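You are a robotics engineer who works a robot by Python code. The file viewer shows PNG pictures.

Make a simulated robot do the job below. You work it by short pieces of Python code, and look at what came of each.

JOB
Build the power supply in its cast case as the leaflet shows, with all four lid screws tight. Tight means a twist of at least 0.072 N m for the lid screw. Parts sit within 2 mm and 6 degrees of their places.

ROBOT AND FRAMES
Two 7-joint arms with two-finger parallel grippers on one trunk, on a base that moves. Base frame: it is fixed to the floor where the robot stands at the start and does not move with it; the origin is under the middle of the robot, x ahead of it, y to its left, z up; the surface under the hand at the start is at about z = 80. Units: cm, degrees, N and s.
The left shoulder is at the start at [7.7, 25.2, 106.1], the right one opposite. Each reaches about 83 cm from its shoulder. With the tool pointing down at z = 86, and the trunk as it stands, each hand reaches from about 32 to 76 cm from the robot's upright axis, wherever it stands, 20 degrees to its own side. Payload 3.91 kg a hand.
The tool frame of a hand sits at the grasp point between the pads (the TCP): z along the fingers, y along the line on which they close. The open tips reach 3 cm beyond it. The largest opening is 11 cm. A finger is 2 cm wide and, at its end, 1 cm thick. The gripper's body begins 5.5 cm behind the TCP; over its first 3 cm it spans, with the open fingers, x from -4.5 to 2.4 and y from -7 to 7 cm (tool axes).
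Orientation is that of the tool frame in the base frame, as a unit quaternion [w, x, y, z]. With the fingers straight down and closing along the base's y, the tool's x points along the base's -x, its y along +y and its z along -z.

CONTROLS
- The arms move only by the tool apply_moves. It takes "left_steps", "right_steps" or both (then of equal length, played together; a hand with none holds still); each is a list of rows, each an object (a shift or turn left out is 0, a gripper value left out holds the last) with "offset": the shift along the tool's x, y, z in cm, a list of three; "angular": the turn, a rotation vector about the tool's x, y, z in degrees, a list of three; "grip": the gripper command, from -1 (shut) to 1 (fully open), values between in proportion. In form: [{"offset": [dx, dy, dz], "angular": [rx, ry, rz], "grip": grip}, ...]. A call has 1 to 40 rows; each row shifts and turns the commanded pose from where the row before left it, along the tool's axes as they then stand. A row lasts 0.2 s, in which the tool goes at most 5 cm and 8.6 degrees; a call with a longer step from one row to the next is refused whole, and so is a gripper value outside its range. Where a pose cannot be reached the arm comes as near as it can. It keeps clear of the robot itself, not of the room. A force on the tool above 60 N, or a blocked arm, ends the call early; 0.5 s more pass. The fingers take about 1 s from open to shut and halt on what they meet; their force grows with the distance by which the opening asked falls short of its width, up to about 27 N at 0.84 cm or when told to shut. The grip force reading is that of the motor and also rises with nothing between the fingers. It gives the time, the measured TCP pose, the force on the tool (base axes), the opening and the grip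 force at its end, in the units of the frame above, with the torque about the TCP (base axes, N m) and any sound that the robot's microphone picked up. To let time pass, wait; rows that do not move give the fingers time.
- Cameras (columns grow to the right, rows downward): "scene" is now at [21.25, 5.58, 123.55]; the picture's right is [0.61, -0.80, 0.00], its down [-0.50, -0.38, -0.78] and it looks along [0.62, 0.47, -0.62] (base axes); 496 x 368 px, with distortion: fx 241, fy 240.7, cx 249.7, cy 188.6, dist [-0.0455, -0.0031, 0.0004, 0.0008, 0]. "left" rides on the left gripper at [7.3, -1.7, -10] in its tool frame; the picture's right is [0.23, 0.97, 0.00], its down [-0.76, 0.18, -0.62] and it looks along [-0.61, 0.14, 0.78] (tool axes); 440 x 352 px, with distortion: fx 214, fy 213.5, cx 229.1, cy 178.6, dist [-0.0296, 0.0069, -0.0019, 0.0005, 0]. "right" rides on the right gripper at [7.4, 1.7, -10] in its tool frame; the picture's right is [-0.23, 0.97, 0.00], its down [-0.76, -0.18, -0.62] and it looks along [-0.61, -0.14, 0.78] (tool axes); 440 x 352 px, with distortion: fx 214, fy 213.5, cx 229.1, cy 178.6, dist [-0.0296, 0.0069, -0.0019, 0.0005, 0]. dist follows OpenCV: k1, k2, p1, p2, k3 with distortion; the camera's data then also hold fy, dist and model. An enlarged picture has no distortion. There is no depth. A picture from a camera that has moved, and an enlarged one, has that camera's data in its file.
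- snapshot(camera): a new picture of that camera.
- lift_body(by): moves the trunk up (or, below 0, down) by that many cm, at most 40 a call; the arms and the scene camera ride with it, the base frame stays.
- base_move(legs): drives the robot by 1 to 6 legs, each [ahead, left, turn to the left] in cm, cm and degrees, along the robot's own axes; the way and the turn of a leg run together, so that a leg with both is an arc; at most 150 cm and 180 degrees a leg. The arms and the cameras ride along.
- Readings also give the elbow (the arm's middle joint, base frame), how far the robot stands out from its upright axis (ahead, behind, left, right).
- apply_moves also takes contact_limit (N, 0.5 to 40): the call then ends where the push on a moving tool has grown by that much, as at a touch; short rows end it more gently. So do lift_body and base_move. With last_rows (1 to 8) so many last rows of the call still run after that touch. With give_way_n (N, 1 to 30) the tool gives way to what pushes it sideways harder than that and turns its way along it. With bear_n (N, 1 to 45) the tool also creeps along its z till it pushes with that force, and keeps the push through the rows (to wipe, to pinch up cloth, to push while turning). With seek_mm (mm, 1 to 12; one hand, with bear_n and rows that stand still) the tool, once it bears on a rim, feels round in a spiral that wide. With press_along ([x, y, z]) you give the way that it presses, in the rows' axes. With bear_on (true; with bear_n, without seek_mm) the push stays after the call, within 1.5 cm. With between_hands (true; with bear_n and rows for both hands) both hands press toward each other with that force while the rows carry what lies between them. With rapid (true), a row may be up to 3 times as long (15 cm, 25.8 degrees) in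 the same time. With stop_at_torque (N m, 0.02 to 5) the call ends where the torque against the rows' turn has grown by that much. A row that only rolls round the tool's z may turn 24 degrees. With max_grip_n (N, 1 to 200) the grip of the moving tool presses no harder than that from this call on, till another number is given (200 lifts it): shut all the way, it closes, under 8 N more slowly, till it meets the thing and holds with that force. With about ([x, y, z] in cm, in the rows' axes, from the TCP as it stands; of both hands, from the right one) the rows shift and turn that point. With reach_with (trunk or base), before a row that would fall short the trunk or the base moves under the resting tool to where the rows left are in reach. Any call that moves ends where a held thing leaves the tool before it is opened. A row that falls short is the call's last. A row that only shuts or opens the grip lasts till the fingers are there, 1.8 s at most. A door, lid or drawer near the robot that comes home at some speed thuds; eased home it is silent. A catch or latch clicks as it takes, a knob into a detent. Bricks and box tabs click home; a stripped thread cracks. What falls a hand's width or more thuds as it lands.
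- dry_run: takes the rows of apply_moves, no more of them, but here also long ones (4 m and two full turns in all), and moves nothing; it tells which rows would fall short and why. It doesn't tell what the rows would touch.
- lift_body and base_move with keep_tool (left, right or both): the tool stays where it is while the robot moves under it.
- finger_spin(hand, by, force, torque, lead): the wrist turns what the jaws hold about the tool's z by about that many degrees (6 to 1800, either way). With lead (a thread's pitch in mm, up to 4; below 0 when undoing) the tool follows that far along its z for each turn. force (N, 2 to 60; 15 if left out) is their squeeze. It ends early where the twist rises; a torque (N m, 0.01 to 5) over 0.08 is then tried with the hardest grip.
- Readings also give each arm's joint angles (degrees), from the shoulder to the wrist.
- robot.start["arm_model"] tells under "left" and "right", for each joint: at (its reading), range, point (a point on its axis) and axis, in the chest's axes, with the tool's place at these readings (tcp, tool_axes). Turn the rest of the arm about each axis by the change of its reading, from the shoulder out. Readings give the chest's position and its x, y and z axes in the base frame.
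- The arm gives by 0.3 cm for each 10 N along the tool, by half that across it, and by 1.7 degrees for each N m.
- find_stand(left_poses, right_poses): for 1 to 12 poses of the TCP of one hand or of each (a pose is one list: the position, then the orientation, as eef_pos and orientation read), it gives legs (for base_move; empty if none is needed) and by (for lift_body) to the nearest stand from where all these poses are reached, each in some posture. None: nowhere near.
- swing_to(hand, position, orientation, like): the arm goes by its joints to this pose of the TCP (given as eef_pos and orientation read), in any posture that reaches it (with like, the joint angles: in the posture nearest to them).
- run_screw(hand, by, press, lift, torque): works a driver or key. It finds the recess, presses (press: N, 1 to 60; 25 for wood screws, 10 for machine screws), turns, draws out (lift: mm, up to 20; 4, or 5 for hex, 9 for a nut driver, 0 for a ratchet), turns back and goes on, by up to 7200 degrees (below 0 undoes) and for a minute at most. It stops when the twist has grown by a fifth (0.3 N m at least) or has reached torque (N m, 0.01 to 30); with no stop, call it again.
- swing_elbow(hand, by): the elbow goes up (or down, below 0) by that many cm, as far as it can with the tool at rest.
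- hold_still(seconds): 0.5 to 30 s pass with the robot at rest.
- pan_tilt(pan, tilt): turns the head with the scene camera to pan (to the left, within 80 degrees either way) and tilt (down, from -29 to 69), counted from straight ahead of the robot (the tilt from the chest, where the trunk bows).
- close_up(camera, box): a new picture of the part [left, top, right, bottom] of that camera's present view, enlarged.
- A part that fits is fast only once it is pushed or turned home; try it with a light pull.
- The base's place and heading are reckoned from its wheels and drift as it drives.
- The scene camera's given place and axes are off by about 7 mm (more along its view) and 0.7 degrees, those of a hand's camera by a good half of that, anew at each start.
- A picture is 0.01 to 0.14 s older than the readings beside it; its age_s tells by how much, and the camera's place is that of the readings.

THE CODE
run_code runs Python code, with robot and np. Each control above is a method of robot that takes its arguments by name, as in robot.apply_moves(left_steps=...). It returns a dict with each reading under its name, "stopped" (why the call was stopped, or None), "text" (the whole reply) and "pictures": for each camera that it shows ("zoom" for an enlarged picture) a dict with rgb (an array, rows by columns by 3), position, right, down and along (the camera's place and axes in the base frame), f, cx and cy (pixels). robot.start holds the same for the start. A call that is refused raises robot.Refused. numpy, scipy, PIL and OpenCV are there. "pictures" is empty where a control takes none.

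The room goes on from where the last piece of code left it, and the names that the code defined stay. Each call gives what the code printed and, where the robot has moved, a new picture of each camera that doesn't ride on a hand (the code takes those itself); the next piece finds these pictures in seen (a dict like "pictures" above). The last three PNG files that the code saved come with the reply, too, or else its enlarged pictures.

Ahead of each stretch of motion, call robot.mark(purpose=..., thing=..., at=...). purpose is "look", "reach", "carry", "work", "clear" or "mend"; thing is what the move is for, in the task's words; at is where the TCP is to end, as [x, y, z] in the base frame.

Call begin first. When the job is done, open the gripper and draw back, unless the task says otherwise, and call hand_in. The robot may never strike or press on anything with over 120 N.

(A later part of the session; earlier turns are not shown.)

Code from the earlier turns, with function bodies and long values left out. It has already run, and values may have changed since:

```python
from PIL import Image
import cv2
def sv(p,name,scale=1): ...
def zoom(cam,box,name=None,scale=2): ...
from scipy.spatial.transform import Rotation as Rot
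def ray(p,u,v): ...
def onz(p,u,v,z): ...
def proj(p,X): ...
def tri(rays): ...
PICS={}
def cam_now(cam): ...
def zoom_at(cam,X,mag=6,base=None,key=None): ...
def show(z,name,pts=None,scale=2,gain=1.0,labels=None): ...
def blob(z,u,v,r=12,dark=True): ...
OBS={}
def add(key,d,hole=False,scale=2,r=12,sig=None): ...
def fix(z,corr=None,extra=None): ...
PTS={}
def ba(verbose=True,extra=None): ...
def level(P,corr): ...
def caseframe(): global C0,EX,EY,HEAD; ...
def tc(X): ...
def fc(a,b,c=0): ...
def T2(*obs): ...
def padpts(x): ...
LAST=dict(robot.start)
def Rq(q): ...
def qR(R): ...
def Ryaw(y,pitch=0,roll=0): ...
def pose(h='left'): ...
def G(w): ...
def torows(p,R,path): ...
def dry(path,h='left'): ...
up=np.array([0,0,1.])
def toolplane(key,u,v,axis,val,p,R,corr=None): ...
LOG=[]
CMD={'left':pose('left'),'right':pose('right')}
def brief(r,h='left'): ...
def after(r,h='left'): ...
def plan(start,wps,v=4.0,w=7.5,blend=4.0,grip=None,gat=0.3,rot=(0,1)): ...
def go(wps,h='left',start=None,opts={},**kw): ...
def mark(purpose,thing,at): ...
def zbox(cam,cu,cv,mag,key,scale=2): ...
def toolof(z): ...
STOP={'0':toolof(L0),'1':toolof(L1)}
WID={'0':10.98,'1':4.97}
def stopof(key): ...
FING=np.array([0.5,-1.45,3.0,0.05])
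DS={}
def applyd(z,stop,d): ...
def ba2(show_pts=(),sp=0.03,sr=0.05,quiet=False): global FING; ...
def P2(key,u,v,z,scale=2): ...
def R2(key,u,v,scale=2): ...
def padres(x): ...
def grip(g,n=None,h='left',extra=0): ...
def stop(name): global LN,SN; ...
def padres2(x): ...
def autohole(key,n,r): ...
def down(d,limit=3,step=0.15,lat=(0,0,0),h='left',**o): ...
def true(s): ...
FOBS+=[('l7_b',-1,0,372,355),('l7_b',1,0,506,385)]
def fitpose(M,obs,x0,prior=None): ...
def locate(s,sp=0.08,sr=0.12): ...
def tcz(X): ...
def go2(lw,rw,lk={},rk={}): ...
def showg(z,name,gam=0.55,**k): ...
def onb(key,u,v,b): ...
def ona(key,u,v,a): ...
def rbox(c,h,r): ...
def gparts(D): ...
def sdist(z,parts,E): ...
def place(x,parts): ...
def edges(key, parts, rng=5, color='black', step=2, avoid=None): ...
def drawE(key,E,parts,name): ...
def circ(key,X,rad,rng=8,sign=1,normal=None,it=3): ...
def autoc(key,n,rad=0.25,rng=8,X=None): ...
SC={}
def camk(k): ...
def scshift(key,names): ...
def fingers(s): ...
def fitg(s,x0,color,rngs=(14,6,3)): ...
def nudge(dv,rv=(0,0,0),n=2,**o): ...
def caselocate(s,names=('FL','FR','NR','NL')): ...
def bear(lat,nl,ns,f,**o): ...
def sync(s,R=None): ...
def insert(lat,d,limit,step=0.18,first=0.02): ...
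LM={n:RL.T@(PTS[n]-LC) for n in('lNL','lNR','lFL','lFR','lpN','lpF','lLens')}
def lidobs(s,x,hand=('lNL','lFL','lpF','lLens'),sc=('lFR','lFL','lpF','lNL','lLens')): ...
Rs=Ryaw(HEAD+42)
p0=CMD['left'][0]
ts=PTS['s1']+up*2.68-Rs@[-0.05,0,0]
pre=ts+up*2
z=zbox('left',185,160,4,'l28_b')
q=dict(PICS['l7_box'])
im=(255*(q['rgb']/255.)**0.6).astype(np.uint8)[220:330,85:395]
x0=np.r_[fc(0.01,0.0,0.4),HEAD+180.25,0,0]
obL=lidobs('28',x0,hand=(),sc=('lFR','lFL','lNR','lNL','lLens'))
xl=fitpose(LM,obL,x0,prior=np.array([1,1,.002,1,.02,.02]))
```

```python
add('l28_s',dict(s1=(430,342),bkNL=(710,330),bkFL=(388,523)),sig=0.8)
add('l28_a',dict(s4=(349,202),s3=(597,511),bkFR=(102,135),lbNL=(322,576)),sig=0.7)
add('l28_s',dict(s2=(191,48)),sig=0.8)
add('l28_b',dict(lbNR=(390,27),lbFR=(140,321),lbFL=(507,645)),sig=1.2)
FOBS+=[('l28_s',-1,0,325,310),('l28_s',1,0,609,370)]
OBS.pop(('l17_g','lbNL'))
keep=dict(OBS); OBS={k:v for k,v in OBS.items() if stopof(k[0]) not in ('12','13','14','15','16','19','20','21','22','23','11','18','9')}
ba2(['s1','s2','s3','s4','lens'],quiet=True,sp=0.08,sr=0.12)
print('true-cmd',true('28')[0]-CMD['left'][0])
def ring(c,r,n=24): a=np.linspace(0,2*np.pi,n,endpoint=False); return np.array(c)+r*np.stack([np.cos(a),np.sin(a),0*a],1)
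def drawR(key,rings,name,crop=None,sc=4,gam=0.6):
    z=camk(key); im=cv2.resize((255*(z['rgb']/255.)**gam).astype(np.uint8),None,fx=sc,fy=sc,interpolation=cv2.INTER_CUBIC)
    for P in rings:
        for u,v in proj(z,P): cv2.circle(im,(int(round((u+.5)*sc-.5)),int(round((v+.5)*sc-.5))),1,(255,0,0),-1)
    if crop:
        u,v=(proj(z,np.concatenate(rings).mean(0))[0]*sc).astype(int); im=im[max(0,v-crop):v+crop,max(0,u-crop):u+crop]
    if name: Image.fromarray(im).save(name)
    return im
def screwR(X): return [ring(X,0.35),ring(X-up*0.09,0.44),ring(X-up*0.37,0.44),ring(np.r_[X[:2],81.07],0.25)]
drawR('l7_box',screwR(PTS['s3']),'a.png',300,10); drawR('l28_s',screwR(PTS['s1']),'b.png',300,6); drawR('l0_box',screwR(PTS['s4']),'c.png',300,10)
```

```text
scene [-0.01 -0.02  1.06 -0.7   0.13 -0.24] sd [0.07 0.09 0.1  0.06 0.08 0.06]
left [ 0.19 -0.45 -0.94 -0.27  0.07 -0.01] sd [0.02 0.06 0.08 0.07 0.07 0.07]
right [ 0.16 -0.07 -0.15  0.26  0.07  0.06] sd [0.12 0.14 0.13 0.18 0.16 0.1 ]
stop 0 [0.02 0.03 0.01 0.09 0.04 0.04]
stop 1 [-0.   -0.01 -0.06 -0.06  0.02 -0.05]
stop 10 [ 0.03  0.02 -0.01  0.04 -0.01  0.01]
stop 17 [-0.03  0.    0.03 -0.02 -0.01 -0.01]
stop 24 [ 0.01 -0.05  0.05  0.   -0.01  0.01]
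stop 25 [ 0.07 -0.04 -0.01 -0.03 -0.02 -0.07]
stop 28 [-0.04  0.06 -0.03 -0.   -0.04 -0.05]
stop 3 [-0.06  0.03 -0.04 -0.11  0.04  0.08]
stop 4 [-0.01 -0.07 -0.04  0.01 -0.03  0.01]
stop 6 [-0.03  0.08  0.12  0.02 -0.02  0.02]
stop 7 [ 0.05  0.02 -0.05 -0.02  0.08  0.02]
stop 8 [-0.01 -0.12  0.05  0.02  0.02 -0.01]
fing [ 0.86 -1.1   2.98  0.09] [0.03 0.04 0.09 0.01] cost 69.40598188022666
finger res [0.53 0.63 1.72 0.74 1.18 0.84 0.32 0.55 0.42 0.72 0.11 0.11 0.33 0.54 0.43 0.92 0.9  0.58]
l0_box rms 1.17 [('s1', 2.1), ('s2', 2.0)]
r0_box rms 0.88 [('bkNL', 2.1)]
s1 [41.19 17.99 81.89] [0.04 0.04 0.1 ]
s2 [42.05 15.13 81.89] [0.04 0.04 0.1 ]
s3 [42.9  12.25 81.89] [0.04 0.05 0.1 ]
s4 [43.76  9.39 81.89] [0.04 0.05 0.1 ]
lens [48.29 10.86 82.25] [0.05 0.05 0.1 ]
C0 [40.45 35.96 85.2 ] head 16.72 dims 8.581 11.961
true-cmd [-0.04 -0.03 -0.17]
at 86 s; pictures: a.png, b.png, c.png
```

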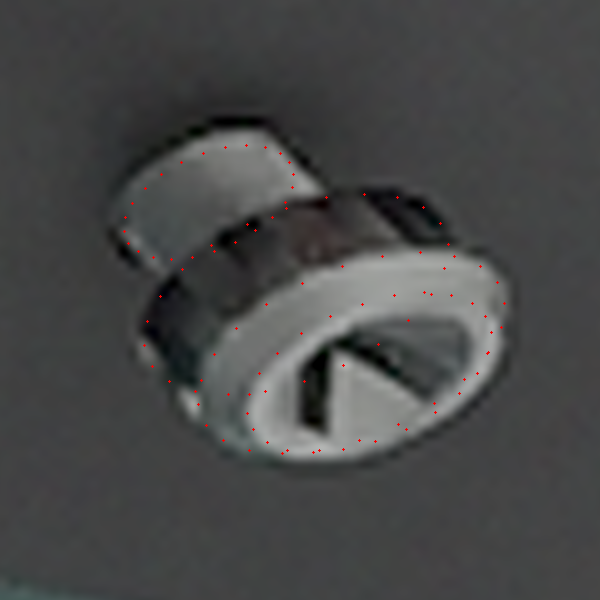

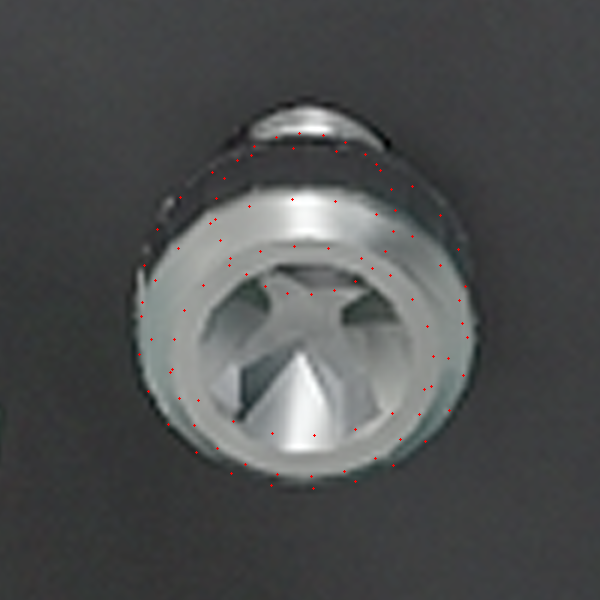

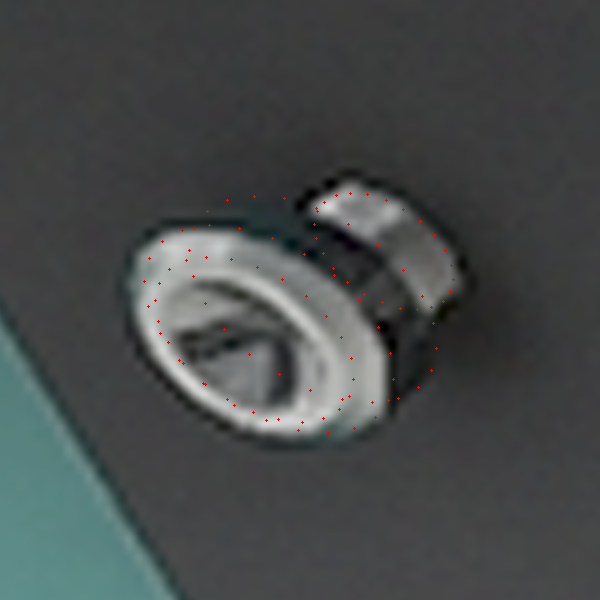

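```python
LIDZ=C0[2]+0.4
xl=fitpose(LM,obL,np.r_[fc(0.01,0.0,0.4),HEAD+180.25,0,0],prior=np.array([1,1,.002,1,.02,.02])); print('lid',tc(xl[:3]),xl[3]-180-HEAD)
def setlid(xl):
    Rm=Rot.from_euler('ZYX',xl[3:6],degrees=True).as_matrix()
    for h,n in dict(hNL='lFR',hNR='lFL',hFL='lNR',hFR='lNL',hLens='lLens',hpN='lpF',hpF='lpN').items(): PTS[h]=xl[:3]+Rm@LM[n]
setlid(xl)
sync('28'); ts=PTS['s1']+up*2.63-Rs@[-0.04,0,0]
mark('reach','lid screw',ts)
r=go([(ts,Rs)],v=1.0,rot=(0,0.7))
p,R=stop('29')
z=zoom_at('left',PTS['s1'],5,fix(LN),'l29_s'); showg(fix(z),'a.png',0.75,pts=[PTS['s1'],p+R@[-0.04,0,2.63]])
z=zoom_at('left',(PTS['s3']+PTS['lbNL'])/2,2,fix(LN),'l29_a'); showg(fix(z),'b.png',0.75,pts=[PTS[n] for n in('s2','s3','s4','bkFR','lbNL','lbFL','lbFR','bkNL')])
z=zoom_at('scene',PTS['s1'],9,fix(SN),'s29_s'); showg(fix(z),'c.png',0.75)
```

```text
res [0.17 0.3  0.47 0.25 0.29]
lid [ 0.05 -0.01  0.4 ] 0.32181301678663843
t 86.6 stopped: None | p [41.19, 18.06, 84.48] F [-0.1, -0.1, -0.6] T [-0.02, 0.02, -0.01] w 1.93 gf 0.1 | q [-43.9, 135.3, 69.0, 126.1, 91.8, -75.5, 138.2]
   left joints allow a turn about the tool's z of : [310.0, -30.0]
4 rows; read-aim [ 0.02  0.11 -0.04] [0.34 0.32 0.02]
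stop 29 [41.16 18.01 84.47] cam-cmd [-0.01  0.05 -0.05] [0.16 0.33 0.24] read-cam [0.03 0.05 0.01] [ 0.19 -0.01 -0.21]
at 87 s; pictures: scene, a.png, b.png, c.png
```

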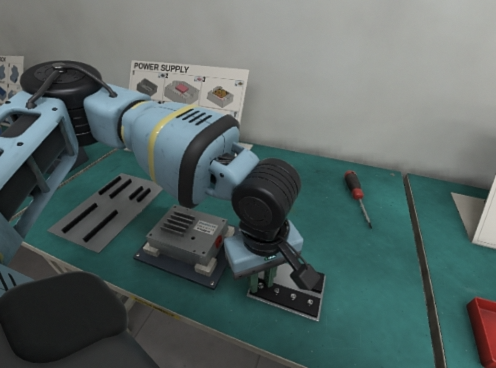

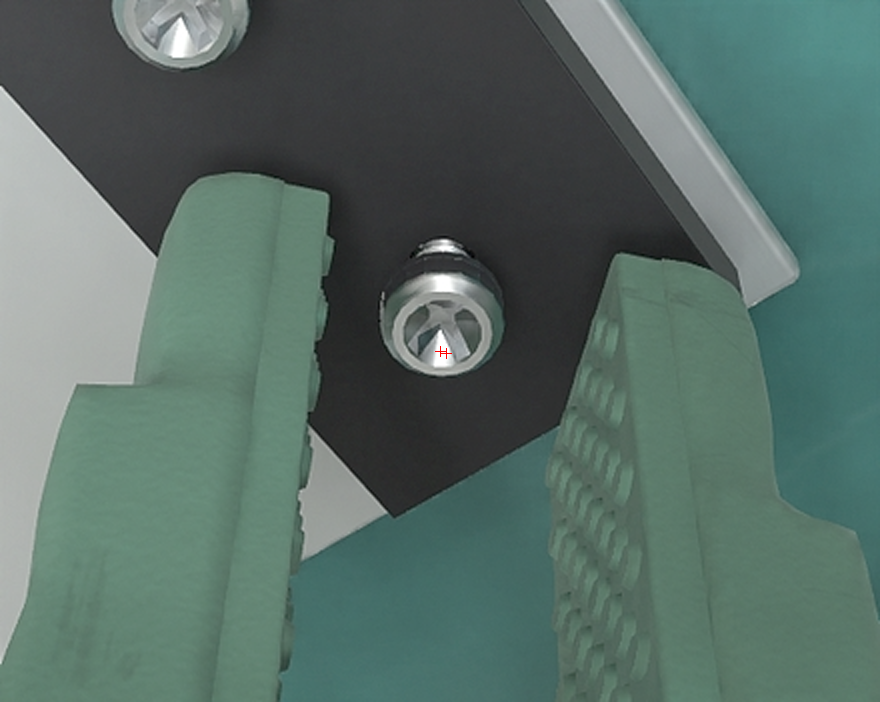

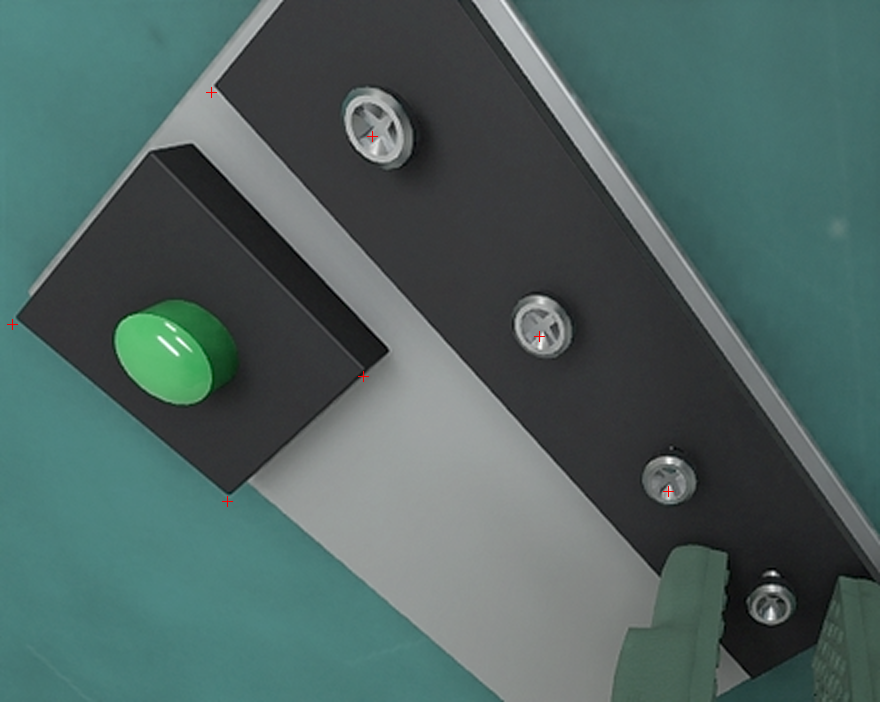

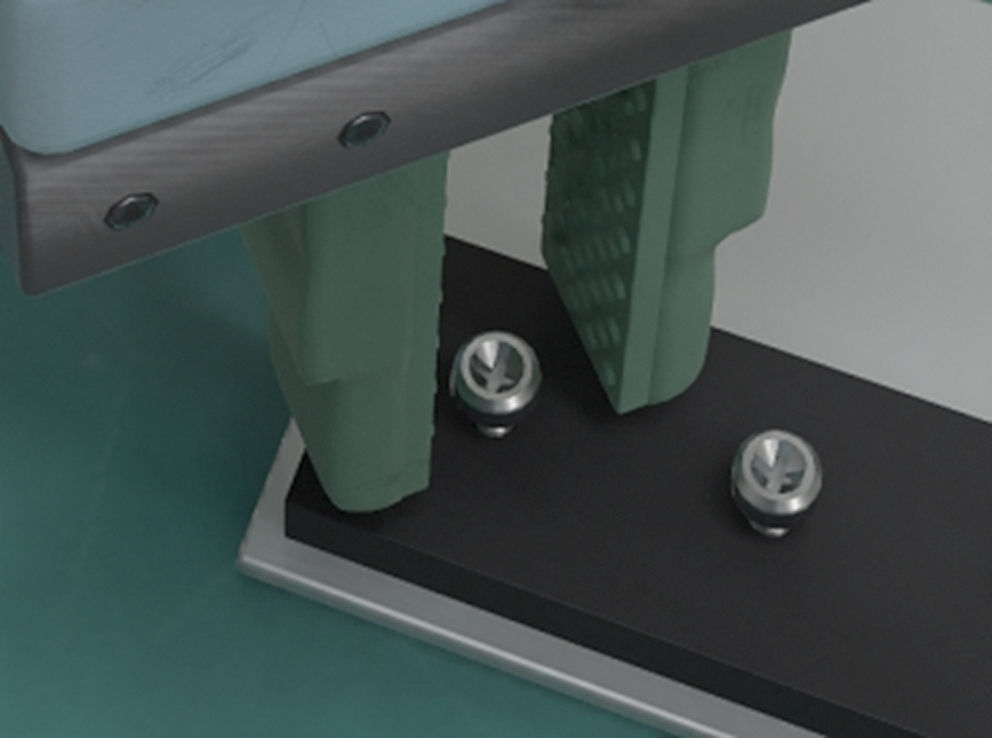

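```python
add('l29_s',dict(s1=(441,339),bkFL=(394,518)),sig=0.8)
add('l29_a',dict(s2=(668,483),s3=(540,327),s4=(372,129),bkFR=(214,86),lbNL=(364,371),lbFL=(228,495),lbFR=(15,318),lbNR=(152,151)),sig=0.5)
p,R=locate('29',sp=0.12); print('s1 in tool',R.T@(PTS['s1']-p))
zz=camk('s29_s'); print('fing pred',(proj(zz,[p+R@[FING[0],sg*(1.93/2+FING[3]),FING[2]] for sg in(-1,1)])+.5)*2-.5,'seen (619,415),(429,490); s1 pred',(proj(zz,PTS['s1'])+.5)*2-.5,'seen (496,365)')
```

```text
locate 29 [ 0.03  0.07  0.1  -0.1  -0.02 -0.03] res [2.23 0.86 1.7  1.89 1.73 0.83 1.53 1.06 0.5  3.18] true-cmd [0.02 0.12 0.05] [0.06 0.32 0.21]
s1 in tool [ 0.07 -0.06  2.67]
fing pred [[613.83 415.56]
 [424.36 487.89]] seen (619,415),(429,490); s1 pred [[495.43 365.55]] seen (496,365)
at 87 s; pictures: none, as the robot has not moved
```

```python
def gripat(off,n):
    p,R=CMD['left']; r=robot.apply_moves(left_steps=[dict(offset=[float(v) for v in off]),dict(grip=-1)],max_grip_n=n); after(r); CMD['left']=(p+R@np.array(off),R)
sync('29'); gripat([0.09,-0.05,0.03],200)
if 0.6<LAST['left_width']<1.0:
    p0=CMD['left'][0]; above=PTS['hNR']+up*(2.65+1.55+0.9)
    mark('carry','lid screw',above)
    go([(p0+up*7.6,None),(above+up*1.4,None),(above,Rs)],blend=2.2,v=3.5)
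    p,R=stop('30'); sv(LN,'a.png',2)
    z=zoom_at('left',PTS['hNR']+up*1.2,5,fix(LN),'l30_s'); showg(fix(z),'b.png',0.75,pts=[PTS['hNR'],p+R@[0,0,2.65]])
    z=zoom_at('scene',PTS['hNR']+up*1.2,9,fix(SN),'s30_s'); showg(fix(z),'c.png',0.75,pts=[PTS['hNR'],p+R@[0,0,2.65]])
```

```text
t 87.3 stopped: None | p [41.26, 17.88, 84.6] F [0.5, -0.1, 0.4] T [0.03, -0.02, -0.03] w 0.78 gf 27.2 | q [-43.9, 135.1, 69.0, 126.3, 91.5, -75.1, 138.2]
   left joints allow a turn about the tool's z of : [310.0, -30.0]
t 89.3 stopped: None | p [38.07, 29.0, 90.79] F [0.4, -0.2, -0.3] T [0.01, -0.01, -0.02] w 0.78 gf 26.9 | q [-33.4, 111.5, 70.1, 133.5, 98.4, -85.9, 121.9]
   left joints allow a turn about the tool's z of : [290.0, -50.0]
8 rows; read-aim [-0.08  0.01  0.1 ] [-0.36 -0.07  0.12]
stop 30 [38.19 28.93 90.78] cam-cmd [ 0.04 -0.06  0.08] [-0.11 -0.03  0.16] read-cam [-0.12  0.07  0.01] [-0.24 -0.03 -0.04]
at 89 s; pictures: scene, a.png, b.png, c.png
```

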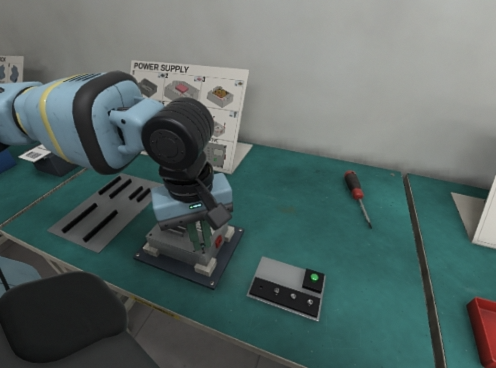

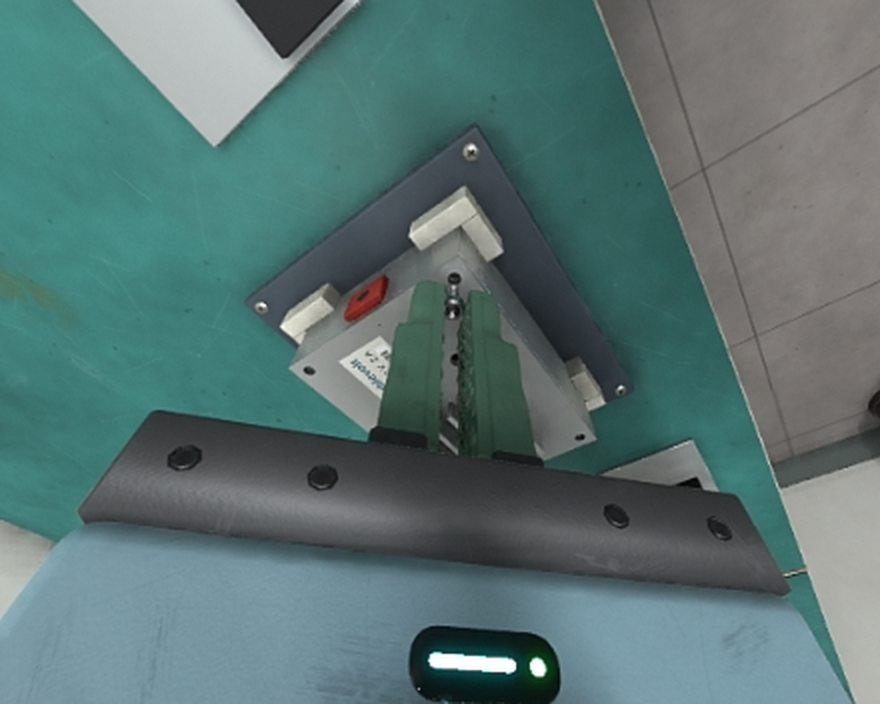

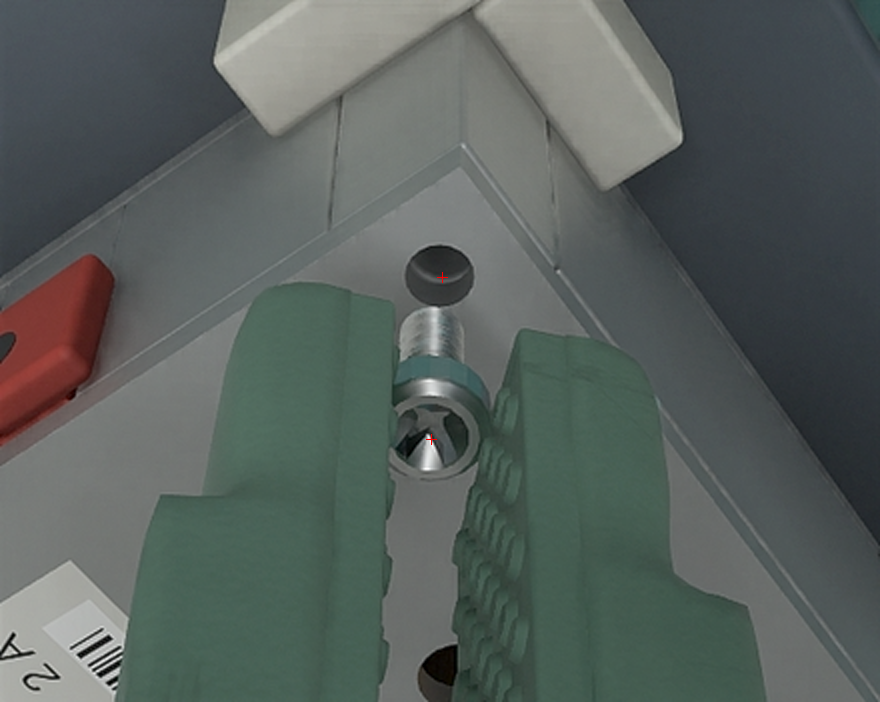

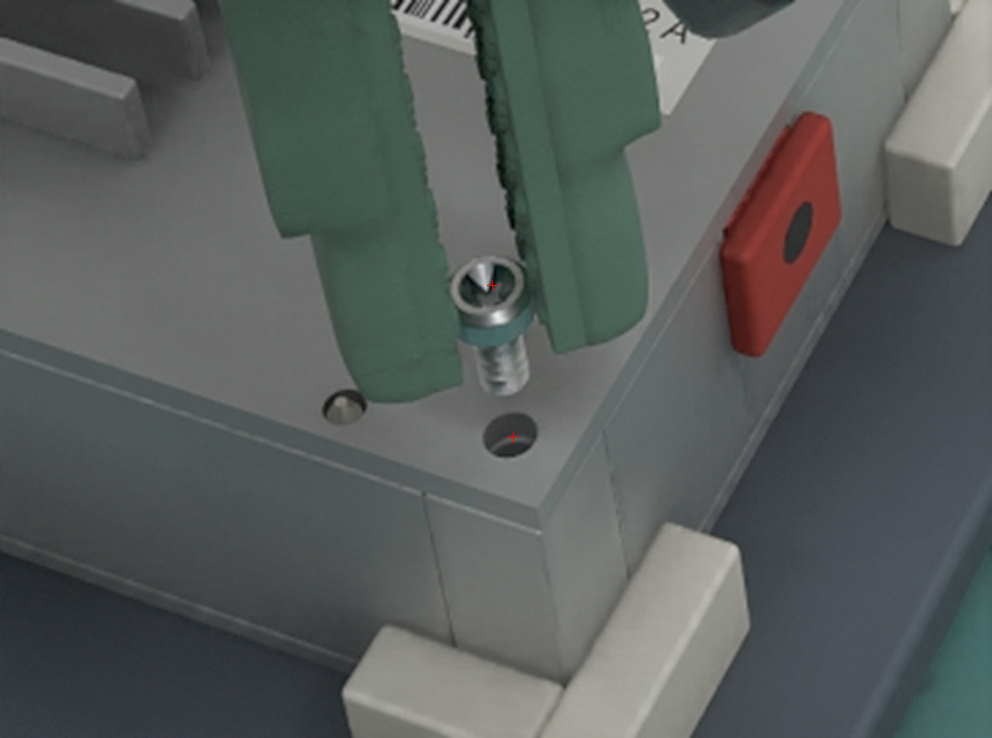

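```python
HR=dict(hNR=.285,hFR=.285,hNL=.285,hFL=.285,hLens=.42,hpN=.23,hpF=.23)
def visible(X,s):
    z=fix(LN); uv=proj(z,X); u,v=uv[0]
    if not(8<u<432 and 8<v<195+u*0.16): return False
    DS.setdefault(s,np.zeros(6)); p,R=STOP[s]; w=WID[s]
    F=[p+rbox([-0.12,sg*(w/2+0.55),-1],[1.02,0.58,4.0],0.02)@R.T for sg in(-1,1)]+[p+rbox([-0.12,sg*(w/2+0.8),-2.2],[1.02,0.8,3.0],0.02)@R.T for sg in(-1,1)]
    return sdist(z,F,uv)[0]>3
def lidlocate(s,names,force=()):
    for n in names:
        if n in force or visible(PTS[n],s): zoom_at('left',PTS[n],5,fix(LN),'l%s_%s'%(s,n)); autoc('l%s_%s'%(s,n),n,HR[n],rng=10)
    return locate(s,sp=0.1,sr=np.array([.12,.12,.25]))
def intool(key,u,v,zt):
    p,R=true(stopof(key)); o,d=R2(key,u,v); o=R.T@(o-p); d=R.T@d; return o+d*(zt-o[2])/d[2]
p,R=lidlocate('30',('hNR','hFR','hNL'),force=('hNR',))
X,r_,e=circ('s30_s',PTS['hNR'],.285,4); SC['30']=X-PTS['hNR']; print(SC['30'],r_,e)
sin_=intool('l30_s',431,438,2.65); print('in tool',sin_,'head-hole',tc(p+R@sin_)-tc(PTS['hNR']))
X,e=T2(('l30_s',431,438),('s30_s',488,285)); print('stereo',R.T@(X-p),tc(X)-tc(PTS['hNR']),e)
def screwR(X,L=1.55,ax=up): return [ring(X,0.355),ring(X-ax*0.39,0.455),ring(X-ax*(L-0.1),0.25),ring(X-ax*L,0.17)]
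drawR('l30_s',screwR(p+R@sin_),'a.png',350,6,0.8); drawR('s30_s',screwR(p+R@sin_),'b.png',350,6,0.8)
```

```text
l30_hNR hNR uv 218.7 175.2 r 0.285 e 0.000 ok
l30_hFR hFR uv 218.6 174.6 r 0.286 e 0.002 ok
l30_hNL hNL uv 218.4 175.0 r 0.285 e 0.003 ok
locate 30 [-0.01  0.05 -0.08  0.03  0.    0.04] res [0.28 0.35 0.25] true-cmd [ 0.04 -0.01  0.  ] [-0.08 -0.03  0.21]
[-0.    0.05  0.  ] 0.2813717027440986 0.0029358228232466976
in tool [0.   0.   2.65] head-hole [ 0.03 -0.03  2.45]
stereo [ 0.08 -0.02  2.54] [-0.01 -0.09  2.56] [0.01 0.01]
at 89 s; pictures: a.png, b.png
```

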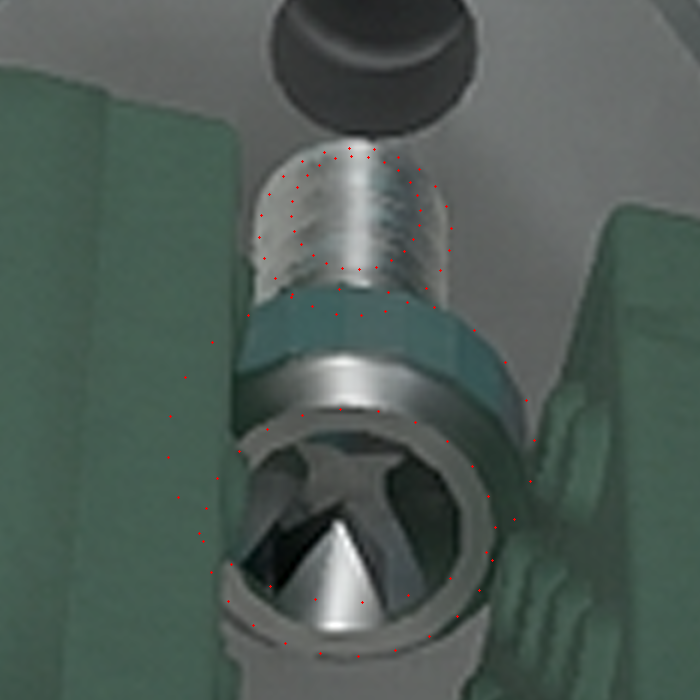

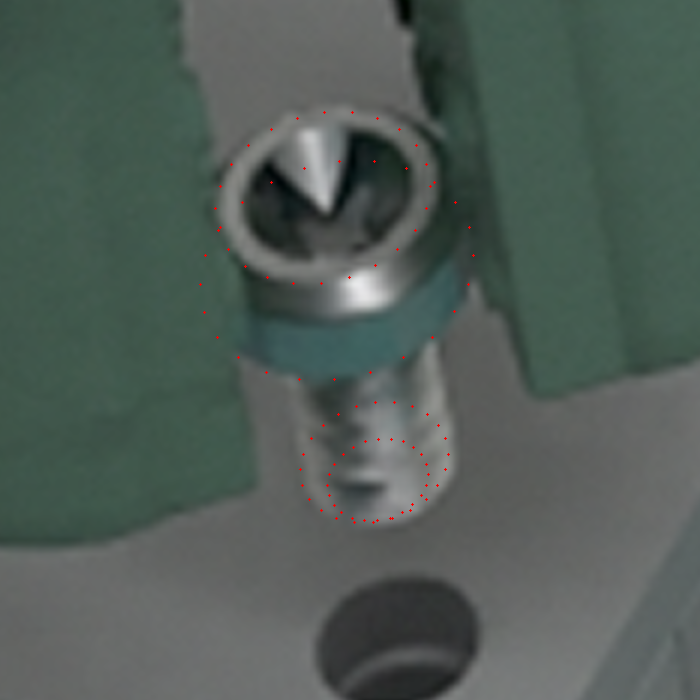

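```python
def screwlook(s,h,names,show_=True):
    p,R=stop(s); p,R=lidlocate(s,names)
    z=zoom_at('left',p+R@[0,0,3.2],6,fix(LN),'l%s_s'%s); z2=zoom_at('scene',PTS[h]+up*0.7,10,fix(SN),'s%s_s'%s)
    if show_:
        showg(camk('l%s_s'%s),'a.png',0.75,pts=[PTS[h],p+R@[0,0,2.65]]); showg(fix(z2),'b.png',0.75)
    print('axis point(2.65) - hole',tc(p+R@[0,0,2.65])-tc(PTS[h])); return p,R
sync('30')
insert(-0.03*EX+0.05*EY,2.0,4,step=0.15,first=0.1)
p,R=screwlook('31','hNR',('hFR','hNL'))
```

```text
t 92.4 stopped: stopped in row 13 (left hand): the force on the tool changed by as much as was asked; the commanded pose now lies on the row's line, as far along as the tool got | p [38.1, 28.97, 89.1] F [-0.4, 0.5, 0.8] T [0.03, 0.0, -0.03] w 0.78 gf 27.2 | q [-34.8, 111.5, 68.2, 133.9, 95.8, -84.0, 122.4]
   left joints allow a turn about the tool's z of : [290.0, -50.0]
   stopped in row 13 (left hand) : the force on the tool changed by as much as was asked; the commanded pose now lies on the row's line, as far along as the tool got
stop 31 [38.07 29.04 89.12] cam-cmd [-0.07  0.02  0.02] [-0.18  0.06  0.19] read-cam [ 0.03 -0.07 -0.02] [ 0.02 -0.16 -0.17]
l31_hFR hFR uv 223.3 178.0 r 0.286 e 0.003 ok
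l31_hNL hNL uv 221.5 176.3 r 0.283 e 0.004 ok
locate 31 [ 0.03 -0.03 -0.07 -0.01  0.01 -0.09] res [0.05 0.06] true-cmd [-0.05 -0.01 -0.05] [-0.18  0.07  0.1 ]
axis point(2.65) - hole [-0.05  0.02  0.81]
at 92 s; pictures: scene, a.png, b.png
```

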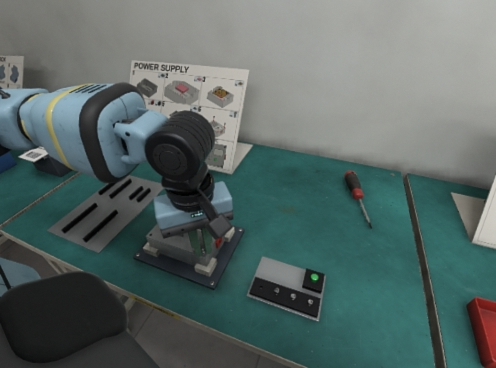

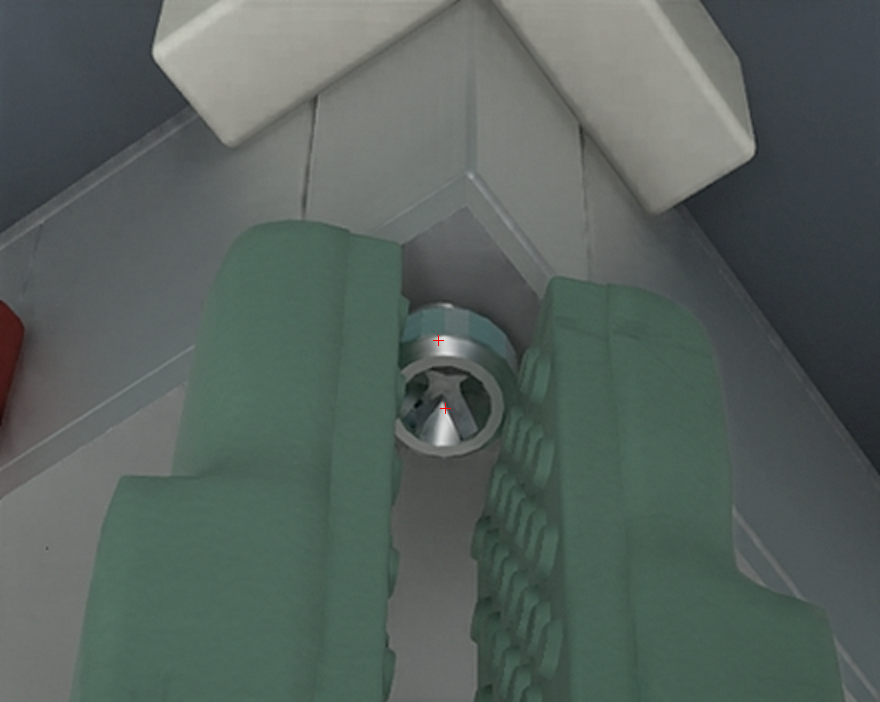

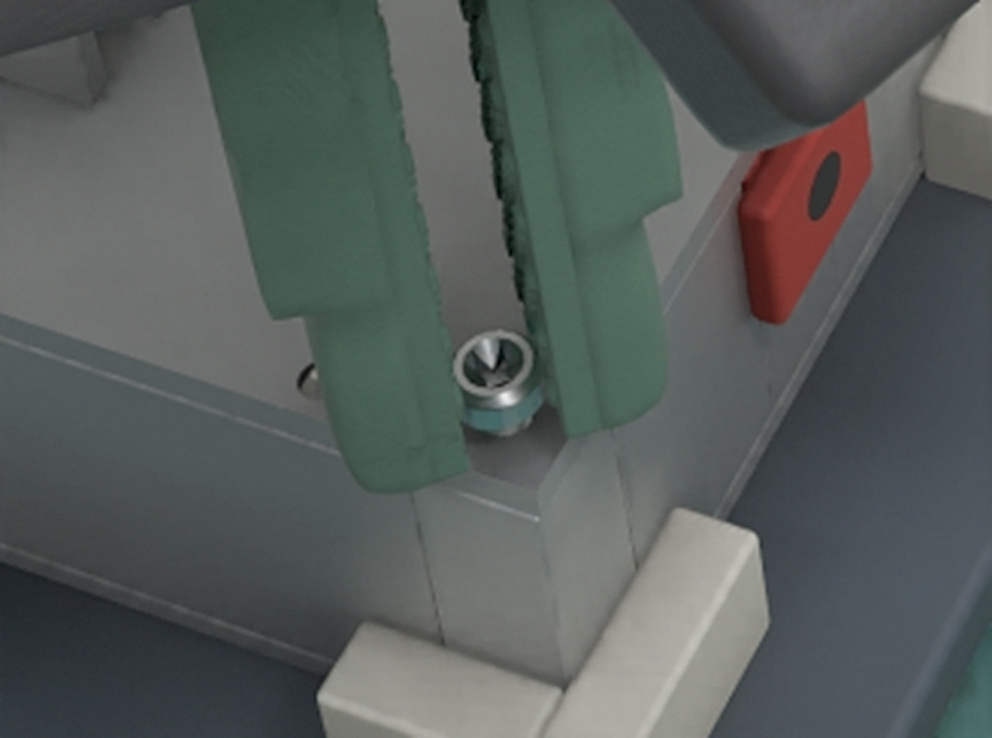

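```python
def headz(key,u,v,h):
    z=fix(PICS[key]); o,d=ray(z,(u+.5)/2-.5,(v+.5)/2-.5); X=PTS[h]; t=((X-o)[:2]@d[:2])/(d[:2]@d[:2]); Q=o+d*t; return Q[2]-X[2],np.linalg.norm((Q-X)[:2])
print('before',headz('s31_s',494,362,'hNR'))
mark('work','lid screw',PTS['hNR']+up*3.05)
r=robot.finger_spin(hand='left',by=360,force=15,torque=0.11,lead=0.8); after(r); print(r['text'].split('head pan')[-1]); print(r['left_orientation'])
def yawof(R): return np.degrees(np.arctan2(-R[1,0],-R[0,0]))
CMD['left']=pose(); print('yaw',yawof(pose()[1])-HEAD)
p,R=screwlook('32','hNR',('hFR','hNL','hFL','hLens'))
```

```text
before (np.float64(0.790135562690736), np.float64(0.03055789320649792))
t 103.8 stopped: None | p [38.07, 28.95, 89.11] F [1.2, -0.8, 0.8] T [0.0, 0.01, 0.0] w 1.49 gf 0.0 | q [-12.4, 118.8, 41.6, 133.7, 100.7, -71.7, -59.7]
   left_mean force : [0.04, -0.26, -0.26]
   right_mean force : [-0.11, -0.05, -0.01]
   fingers rolled : 360.0
   strokes : 3
, tilt: [37.2, 38.7]
fingers rolled: 360.0
strokes: 3
[-0.002, 0.872, 0.489, -0.003]
yaw -138.15667352313577
stop 32 [38.1  29.01 89.06] cam-cmd [ 0.03  0.06 -0.05] [ 0.13 -0.01  0.02] read-cam [-0.03 -0.06  0.05] [-0.13  0.01 -0.02]
l32_hFR hFR uv 208.6 182.5 r 0.284 e 0.000 ok
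l32_hLens hLens uv 213.5 182.5 r 0.423 e 0.000 ok
locate 32 [ 0.11  0.04  0.01  0.   -0.01 -0.02] res [0.03 0.02] true-cmd [ 0.14  0.11 -0.04] [ 0.13 -0.03 -0.01]
axis point(2.65) - hole [0.06 0.06 0.83]
at 104 s; pictures: scene, a.png, b.png
```

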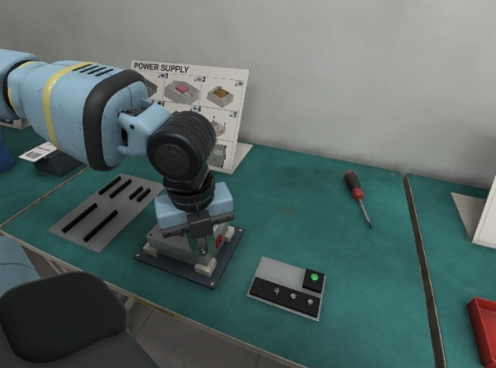

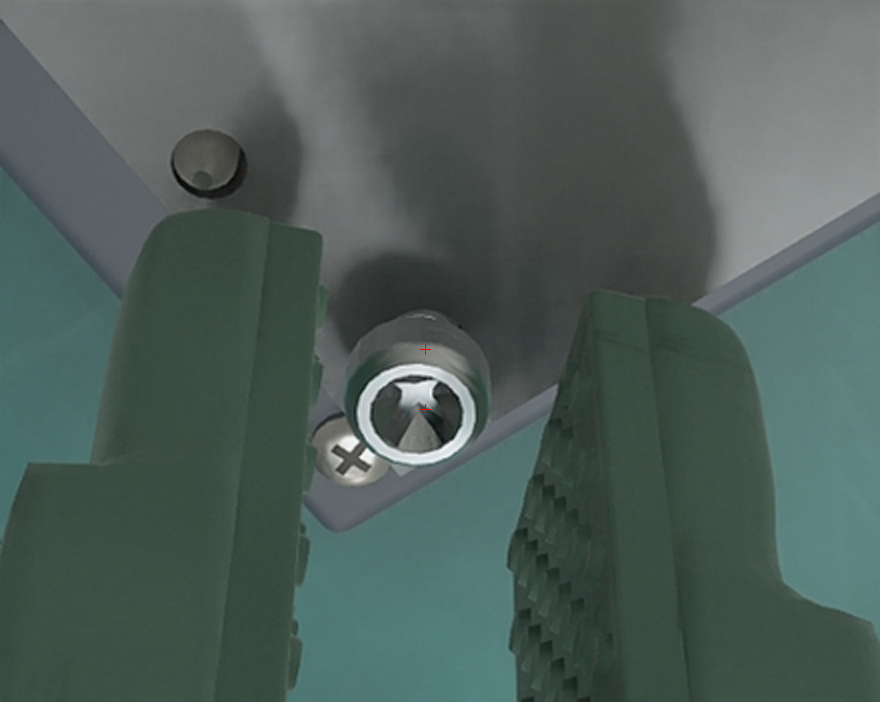

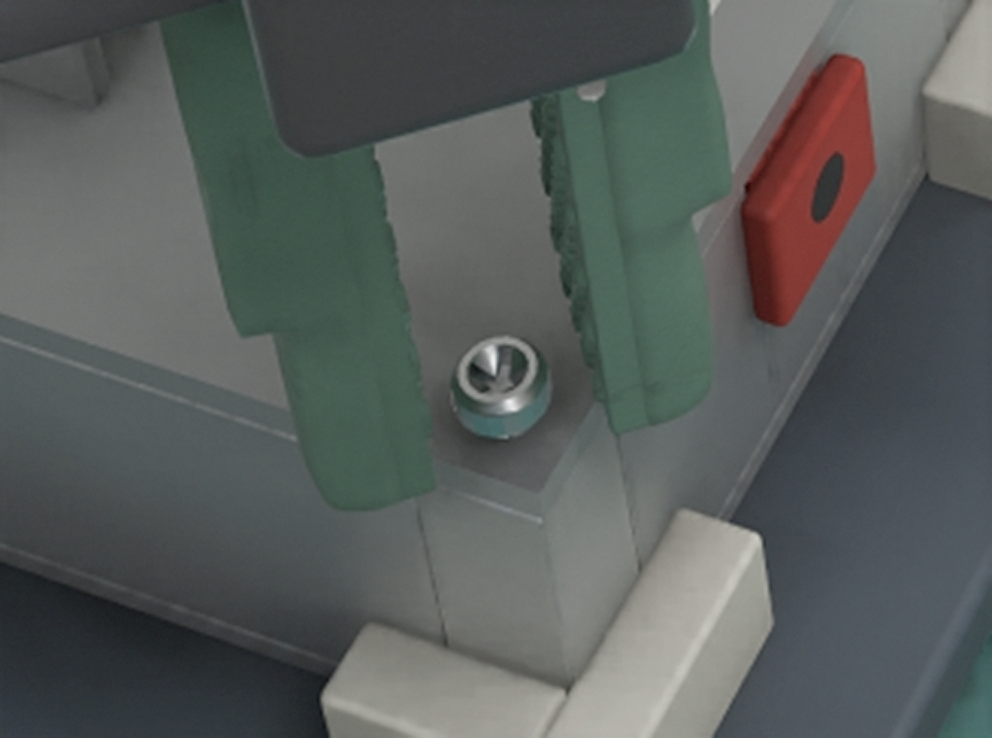

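```python
print(headz('s32_s',499,366,'hNR'))
add('l32_s',dict(jNR=(350,458)),sig=0.6); p,R=locate('32',sp=0.1,sr=np.array([.12,.12,.25]))
X,e=T2(('l32_s',416,414),('s32_s',499,366)); print('head-hole',tc(X)-tc(PTS['hNR']),'in tool',R.T@(X-p),e)
for n in('hFR','hNL','hFL'):
    zoom_at('scene',PTS[n],6,fix(SN),'s32_'+n); X,r_,e=circ('s32_'+n,PTS[n],.285,3); print(n,tc(X)-tc(PTS[n]),r_,e)
print(LOG[-1]['text'])
Image.fromarray(np.zeros((4,4,3),np.uint8)).save('a.png')
```

```text
(np.float64(0.7257020834640002), np.float64(0.006599110739704634))
locate 32 [ 0.1   0.03 -0.01  0.06 -0.15  0.03] res [0.27 0.36 0.65] true-cmd [ 0.13  0.1  -0.07] [ 0.18 -0.16  0.04]
head-hole [-0.02  0.01  0.74] in tool [-0.09 -0.02  2.71] [0.02 0.02]
hFR [-0.25 -0.12  0.  ] 0.27155633822981873 0.027080533989217892
hNL [-0.   -0.01  0.  ] 0.2812797049668986 0.003684444454049113
hFL [ 0.18 -0.2   0.  ] 0.26603565065326207 0.031217634898626334
t: 103.8
left_eef_pos: [38.07, 28.95, 89.11]
left_orientation: [-0.002, 0.872, 0.489, -0.003]
left_ft_force: [1.2, -0.8, 0.8]
left_mean force: [0.04, -0.26, -0.26]
left_torque: [0.0, 0.01, 0.0]
left_width: 1.49
left_finger_force: 0.0
left_joint angles: [-12.4, 118.8, 41.6, 133.7, 100.7, -71.7, -59.7]
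left_elbow: [21.6, 53.45, 117.42]
right_eef_pos: [35.82, -21.96, 108.42]
right_orientation: [0.0, 0.0, 1.0, 0.0]
right_ft_force: [0.4, 0.7, 0.5]
right_mean force: [-0.11, -0.05, -0.01]
right_torque: [0.0, -0.02, 0.03]
right_width: 11.0
right_finger_force: 0.1
right_joint angles: [147.1, 52.1, -75.6, 124.1, -56.9, 107.9, -100.6]
right_elbow: [28.05, -49.76, 116.51]
trunk travel left (down, up): [-32.5, 18.9]
robot x, y, heading: [0.4, 0.25, -0.1]
stands out: [44.1, 31.2, 61.0, 56.7]
chest position: [6.08, -0.1, 107.31]
chest axes: [[0.8456, 0.0001, -0.5338], [0.0, 1.0, 0.0003], [0.5338, -0.0002, 0.8456]]
head pan, tilt: [37.2, 38.7]
fingers rolled: 360.0
strokes: 3
at 104 s; pictures: none, as the robot has not moved
```

```python
def spin(by,torque=0.11,force=15,lead=0.8):
    r=robot.finger_spin(hand='left',by=by,force=force,torque=torque,lead=lead); after(r); print(r['text'].split('head pan, tilt')[-1].split('\n',1)[-1]); CMD['left']=pose(); print('yaw',yawof(pose()[1])-HEAD); return r
r=spin(1800)
p,R=screwlook('33','hNR',('hFR','hNL','hFL','hLens'))
```

```text
t 170.4 stopped: None | p [37.87, 29.04, 88.92] F [0.3, -0.2, -0.4] T [0.0, 0.02, 0.0] w 3.55 gf 0.1 | q [-5.1, 123.7, 32.0, 134.4, 102.5, -65.1, -134.2]
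   left_mean force : [-0.16, -0.05, -1.23]
   right_mean force : [0.44, -0.25, -0.42]
   fingers rolled : 1512.0
   strokes : 11
fingers rolled: 1512.0
strokes: 11
yaw 147.87554158857645
stop 33 [38.01 29.01 88.72] cam-cmd [ 0.14 -0.03 -0.2 ] [-0.13  0.01  0.13] read-cam [-0.14  0.03  0.2 ] [ 0.13 -0.01 -0.13]
l33_hFR hFR uv 225.4 85.7 r 0.281 e 0.000 ok
l33_hNL hNL uv 224.2 170.8 r 0.281 e 0.003 ok
l33_hLens hLens uv 222.5 176.1 r 0.417 e 0.000 ok
locate 33 [ 0.12 -0.05  0.18 -0.07 -0.06  0.29] res [0.3  0.38 0.66] true-cmd [ 0.26 -0.08 -0.02] [-0.2  -0.05  0.42]
axis point(2.65) - hole [-0.01 -0.02  0.66]
at 170 s; pictures: scene, a.png, b.png
```

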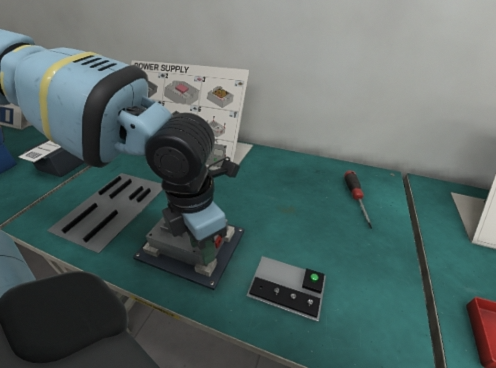

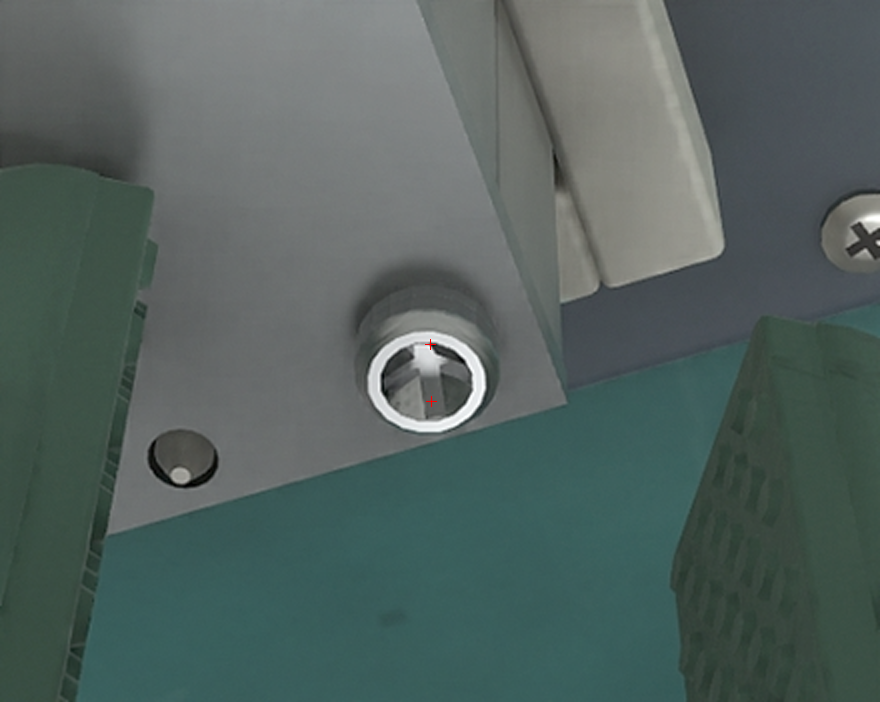

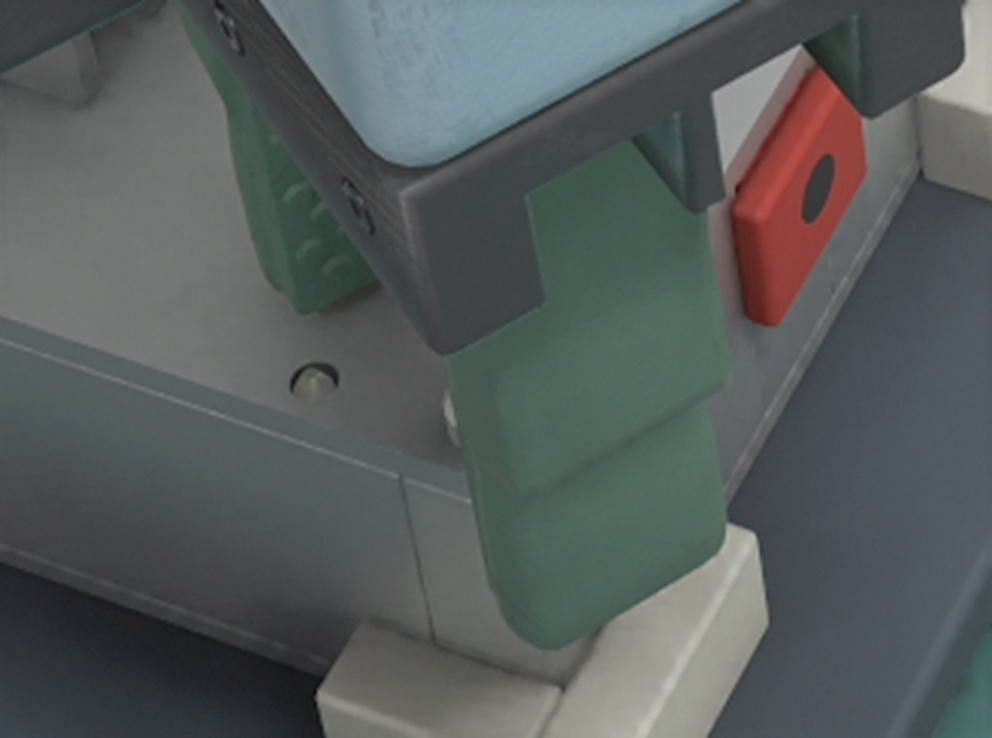

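```python
print(r['text']); print([k for k in r])
def headz2(key,u,v,h):
    o,d=R2(key,u,v); X=PTS[h]; t=((X-o)[:2]@d[:2])/(d[:2]@d[:2]); Q=o+d*t; return Q[2]-X[2],np.linalg.norm((Q-X)[:2])
add('l33_s',dict(hpN=(183,459)),sig=0.5); p,R=locate('33',sp=0.1,sr=np.array([.12,.12,.4]))
print(headz2('l33_s',426.5,381.5,'hNR'),tc(p+R@[0,0,2.98])-tc(PTS['hNR']))
print('lid corner',tc(P2('l33_s',567,405,LIDZ))-tc(PTS['hNR']))
X=PTS['hNR']+up*0.39
drawR('l33_s',[ring(X,0.355),ring(X-up*.39,0.455)],'a.png',350,6,0.8)
```

```text
t: 170.4
left_eef_pos: [37.87, 29.04, 88.92]
left_orientation: [-0.004, 0.991, -0.134, 0.001]
left_ft_force: [0.3, -0.2, -0.4]
left_mean force: [-0.16, -0.05, -1.23]
left_torque: [0.0, 0.02, 0.0]
left_width: 3.55
left_finger_force: 0.1
left_joint angles: [-5.1, 123.7, 32.0, 134.4, 102.5, -65.1, -134.2]
left_elbow: [21.8, 52.12, 120.28]
right_eef_pos: [35.82, -21.93, 108.43]
right_orientation: [0.0, 0.0, 1.0, 0.0]
right_ft_force: [0.3, -0.2, 0.6]
right_mean force: [0.44, -0.25, -0.42]
right_torque: [0.0, 0.0, -0.01]
right_width: 11.0
right_finger_force: 0.0
right_joint angles: [147.1, 52.1, -75.6, 124.1, -56.9, 107.9, -100.7]
right_elbow: [28.05, -49.76, 116.51]
trunk travel left (down, up): [-32.5, 19.0]
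robot x, y, heading: [0.4, 0.25, -0.1]
stands out: [48.0, 31.2, 59.8, 56.6]
chest position: [6.08, -0.07, 107.32]
chest axes: [[0.8456, 0.0, -0.5337], [0.0, 1.0, 0.0], [0.5337, 0.0, 0.8456]]
head pan, tilt: [37.2, 38.7]
fingers rolled: 1512.0
strokes: 11
['stopped', 'text', 't', 'left_eef_pos', 'left_orientation', 'left_ft_force', 'left_mean force', 'left_torque', 'left_width', 'left_finger_force', 'left_joint angles', 'left_elbow', 'right_eef_pos', 'right_orientation', 'right_ft_force', 'right_mean force', 'right_torque', 'right_width', 'right_finger_force', 'right_joint angles', 'right_elbow', 'trunk travel left (down, up)', 'robot x, y, heading', 'stands out', 'chest position', 'chest axes', 'head pan, tilt', 'fingers rolled', 'strokes', 'pictures']
locate 33 [ 0.12 -0.06  0.18 -0.05 -0.09  0.3 ] res [0.21 0.55 0.81 1.37] true-cmd [ 0.26 -0.09 -0.02] [-0.18 -0.08  0.43]
(np.float64(0.4397093285490712), np.float64(0.011258631586019835)) [-0.01 -0.02  0.33]
lid corner [-0.7  -0.69  0.  ]
at 170 s; pictures: a.png
```

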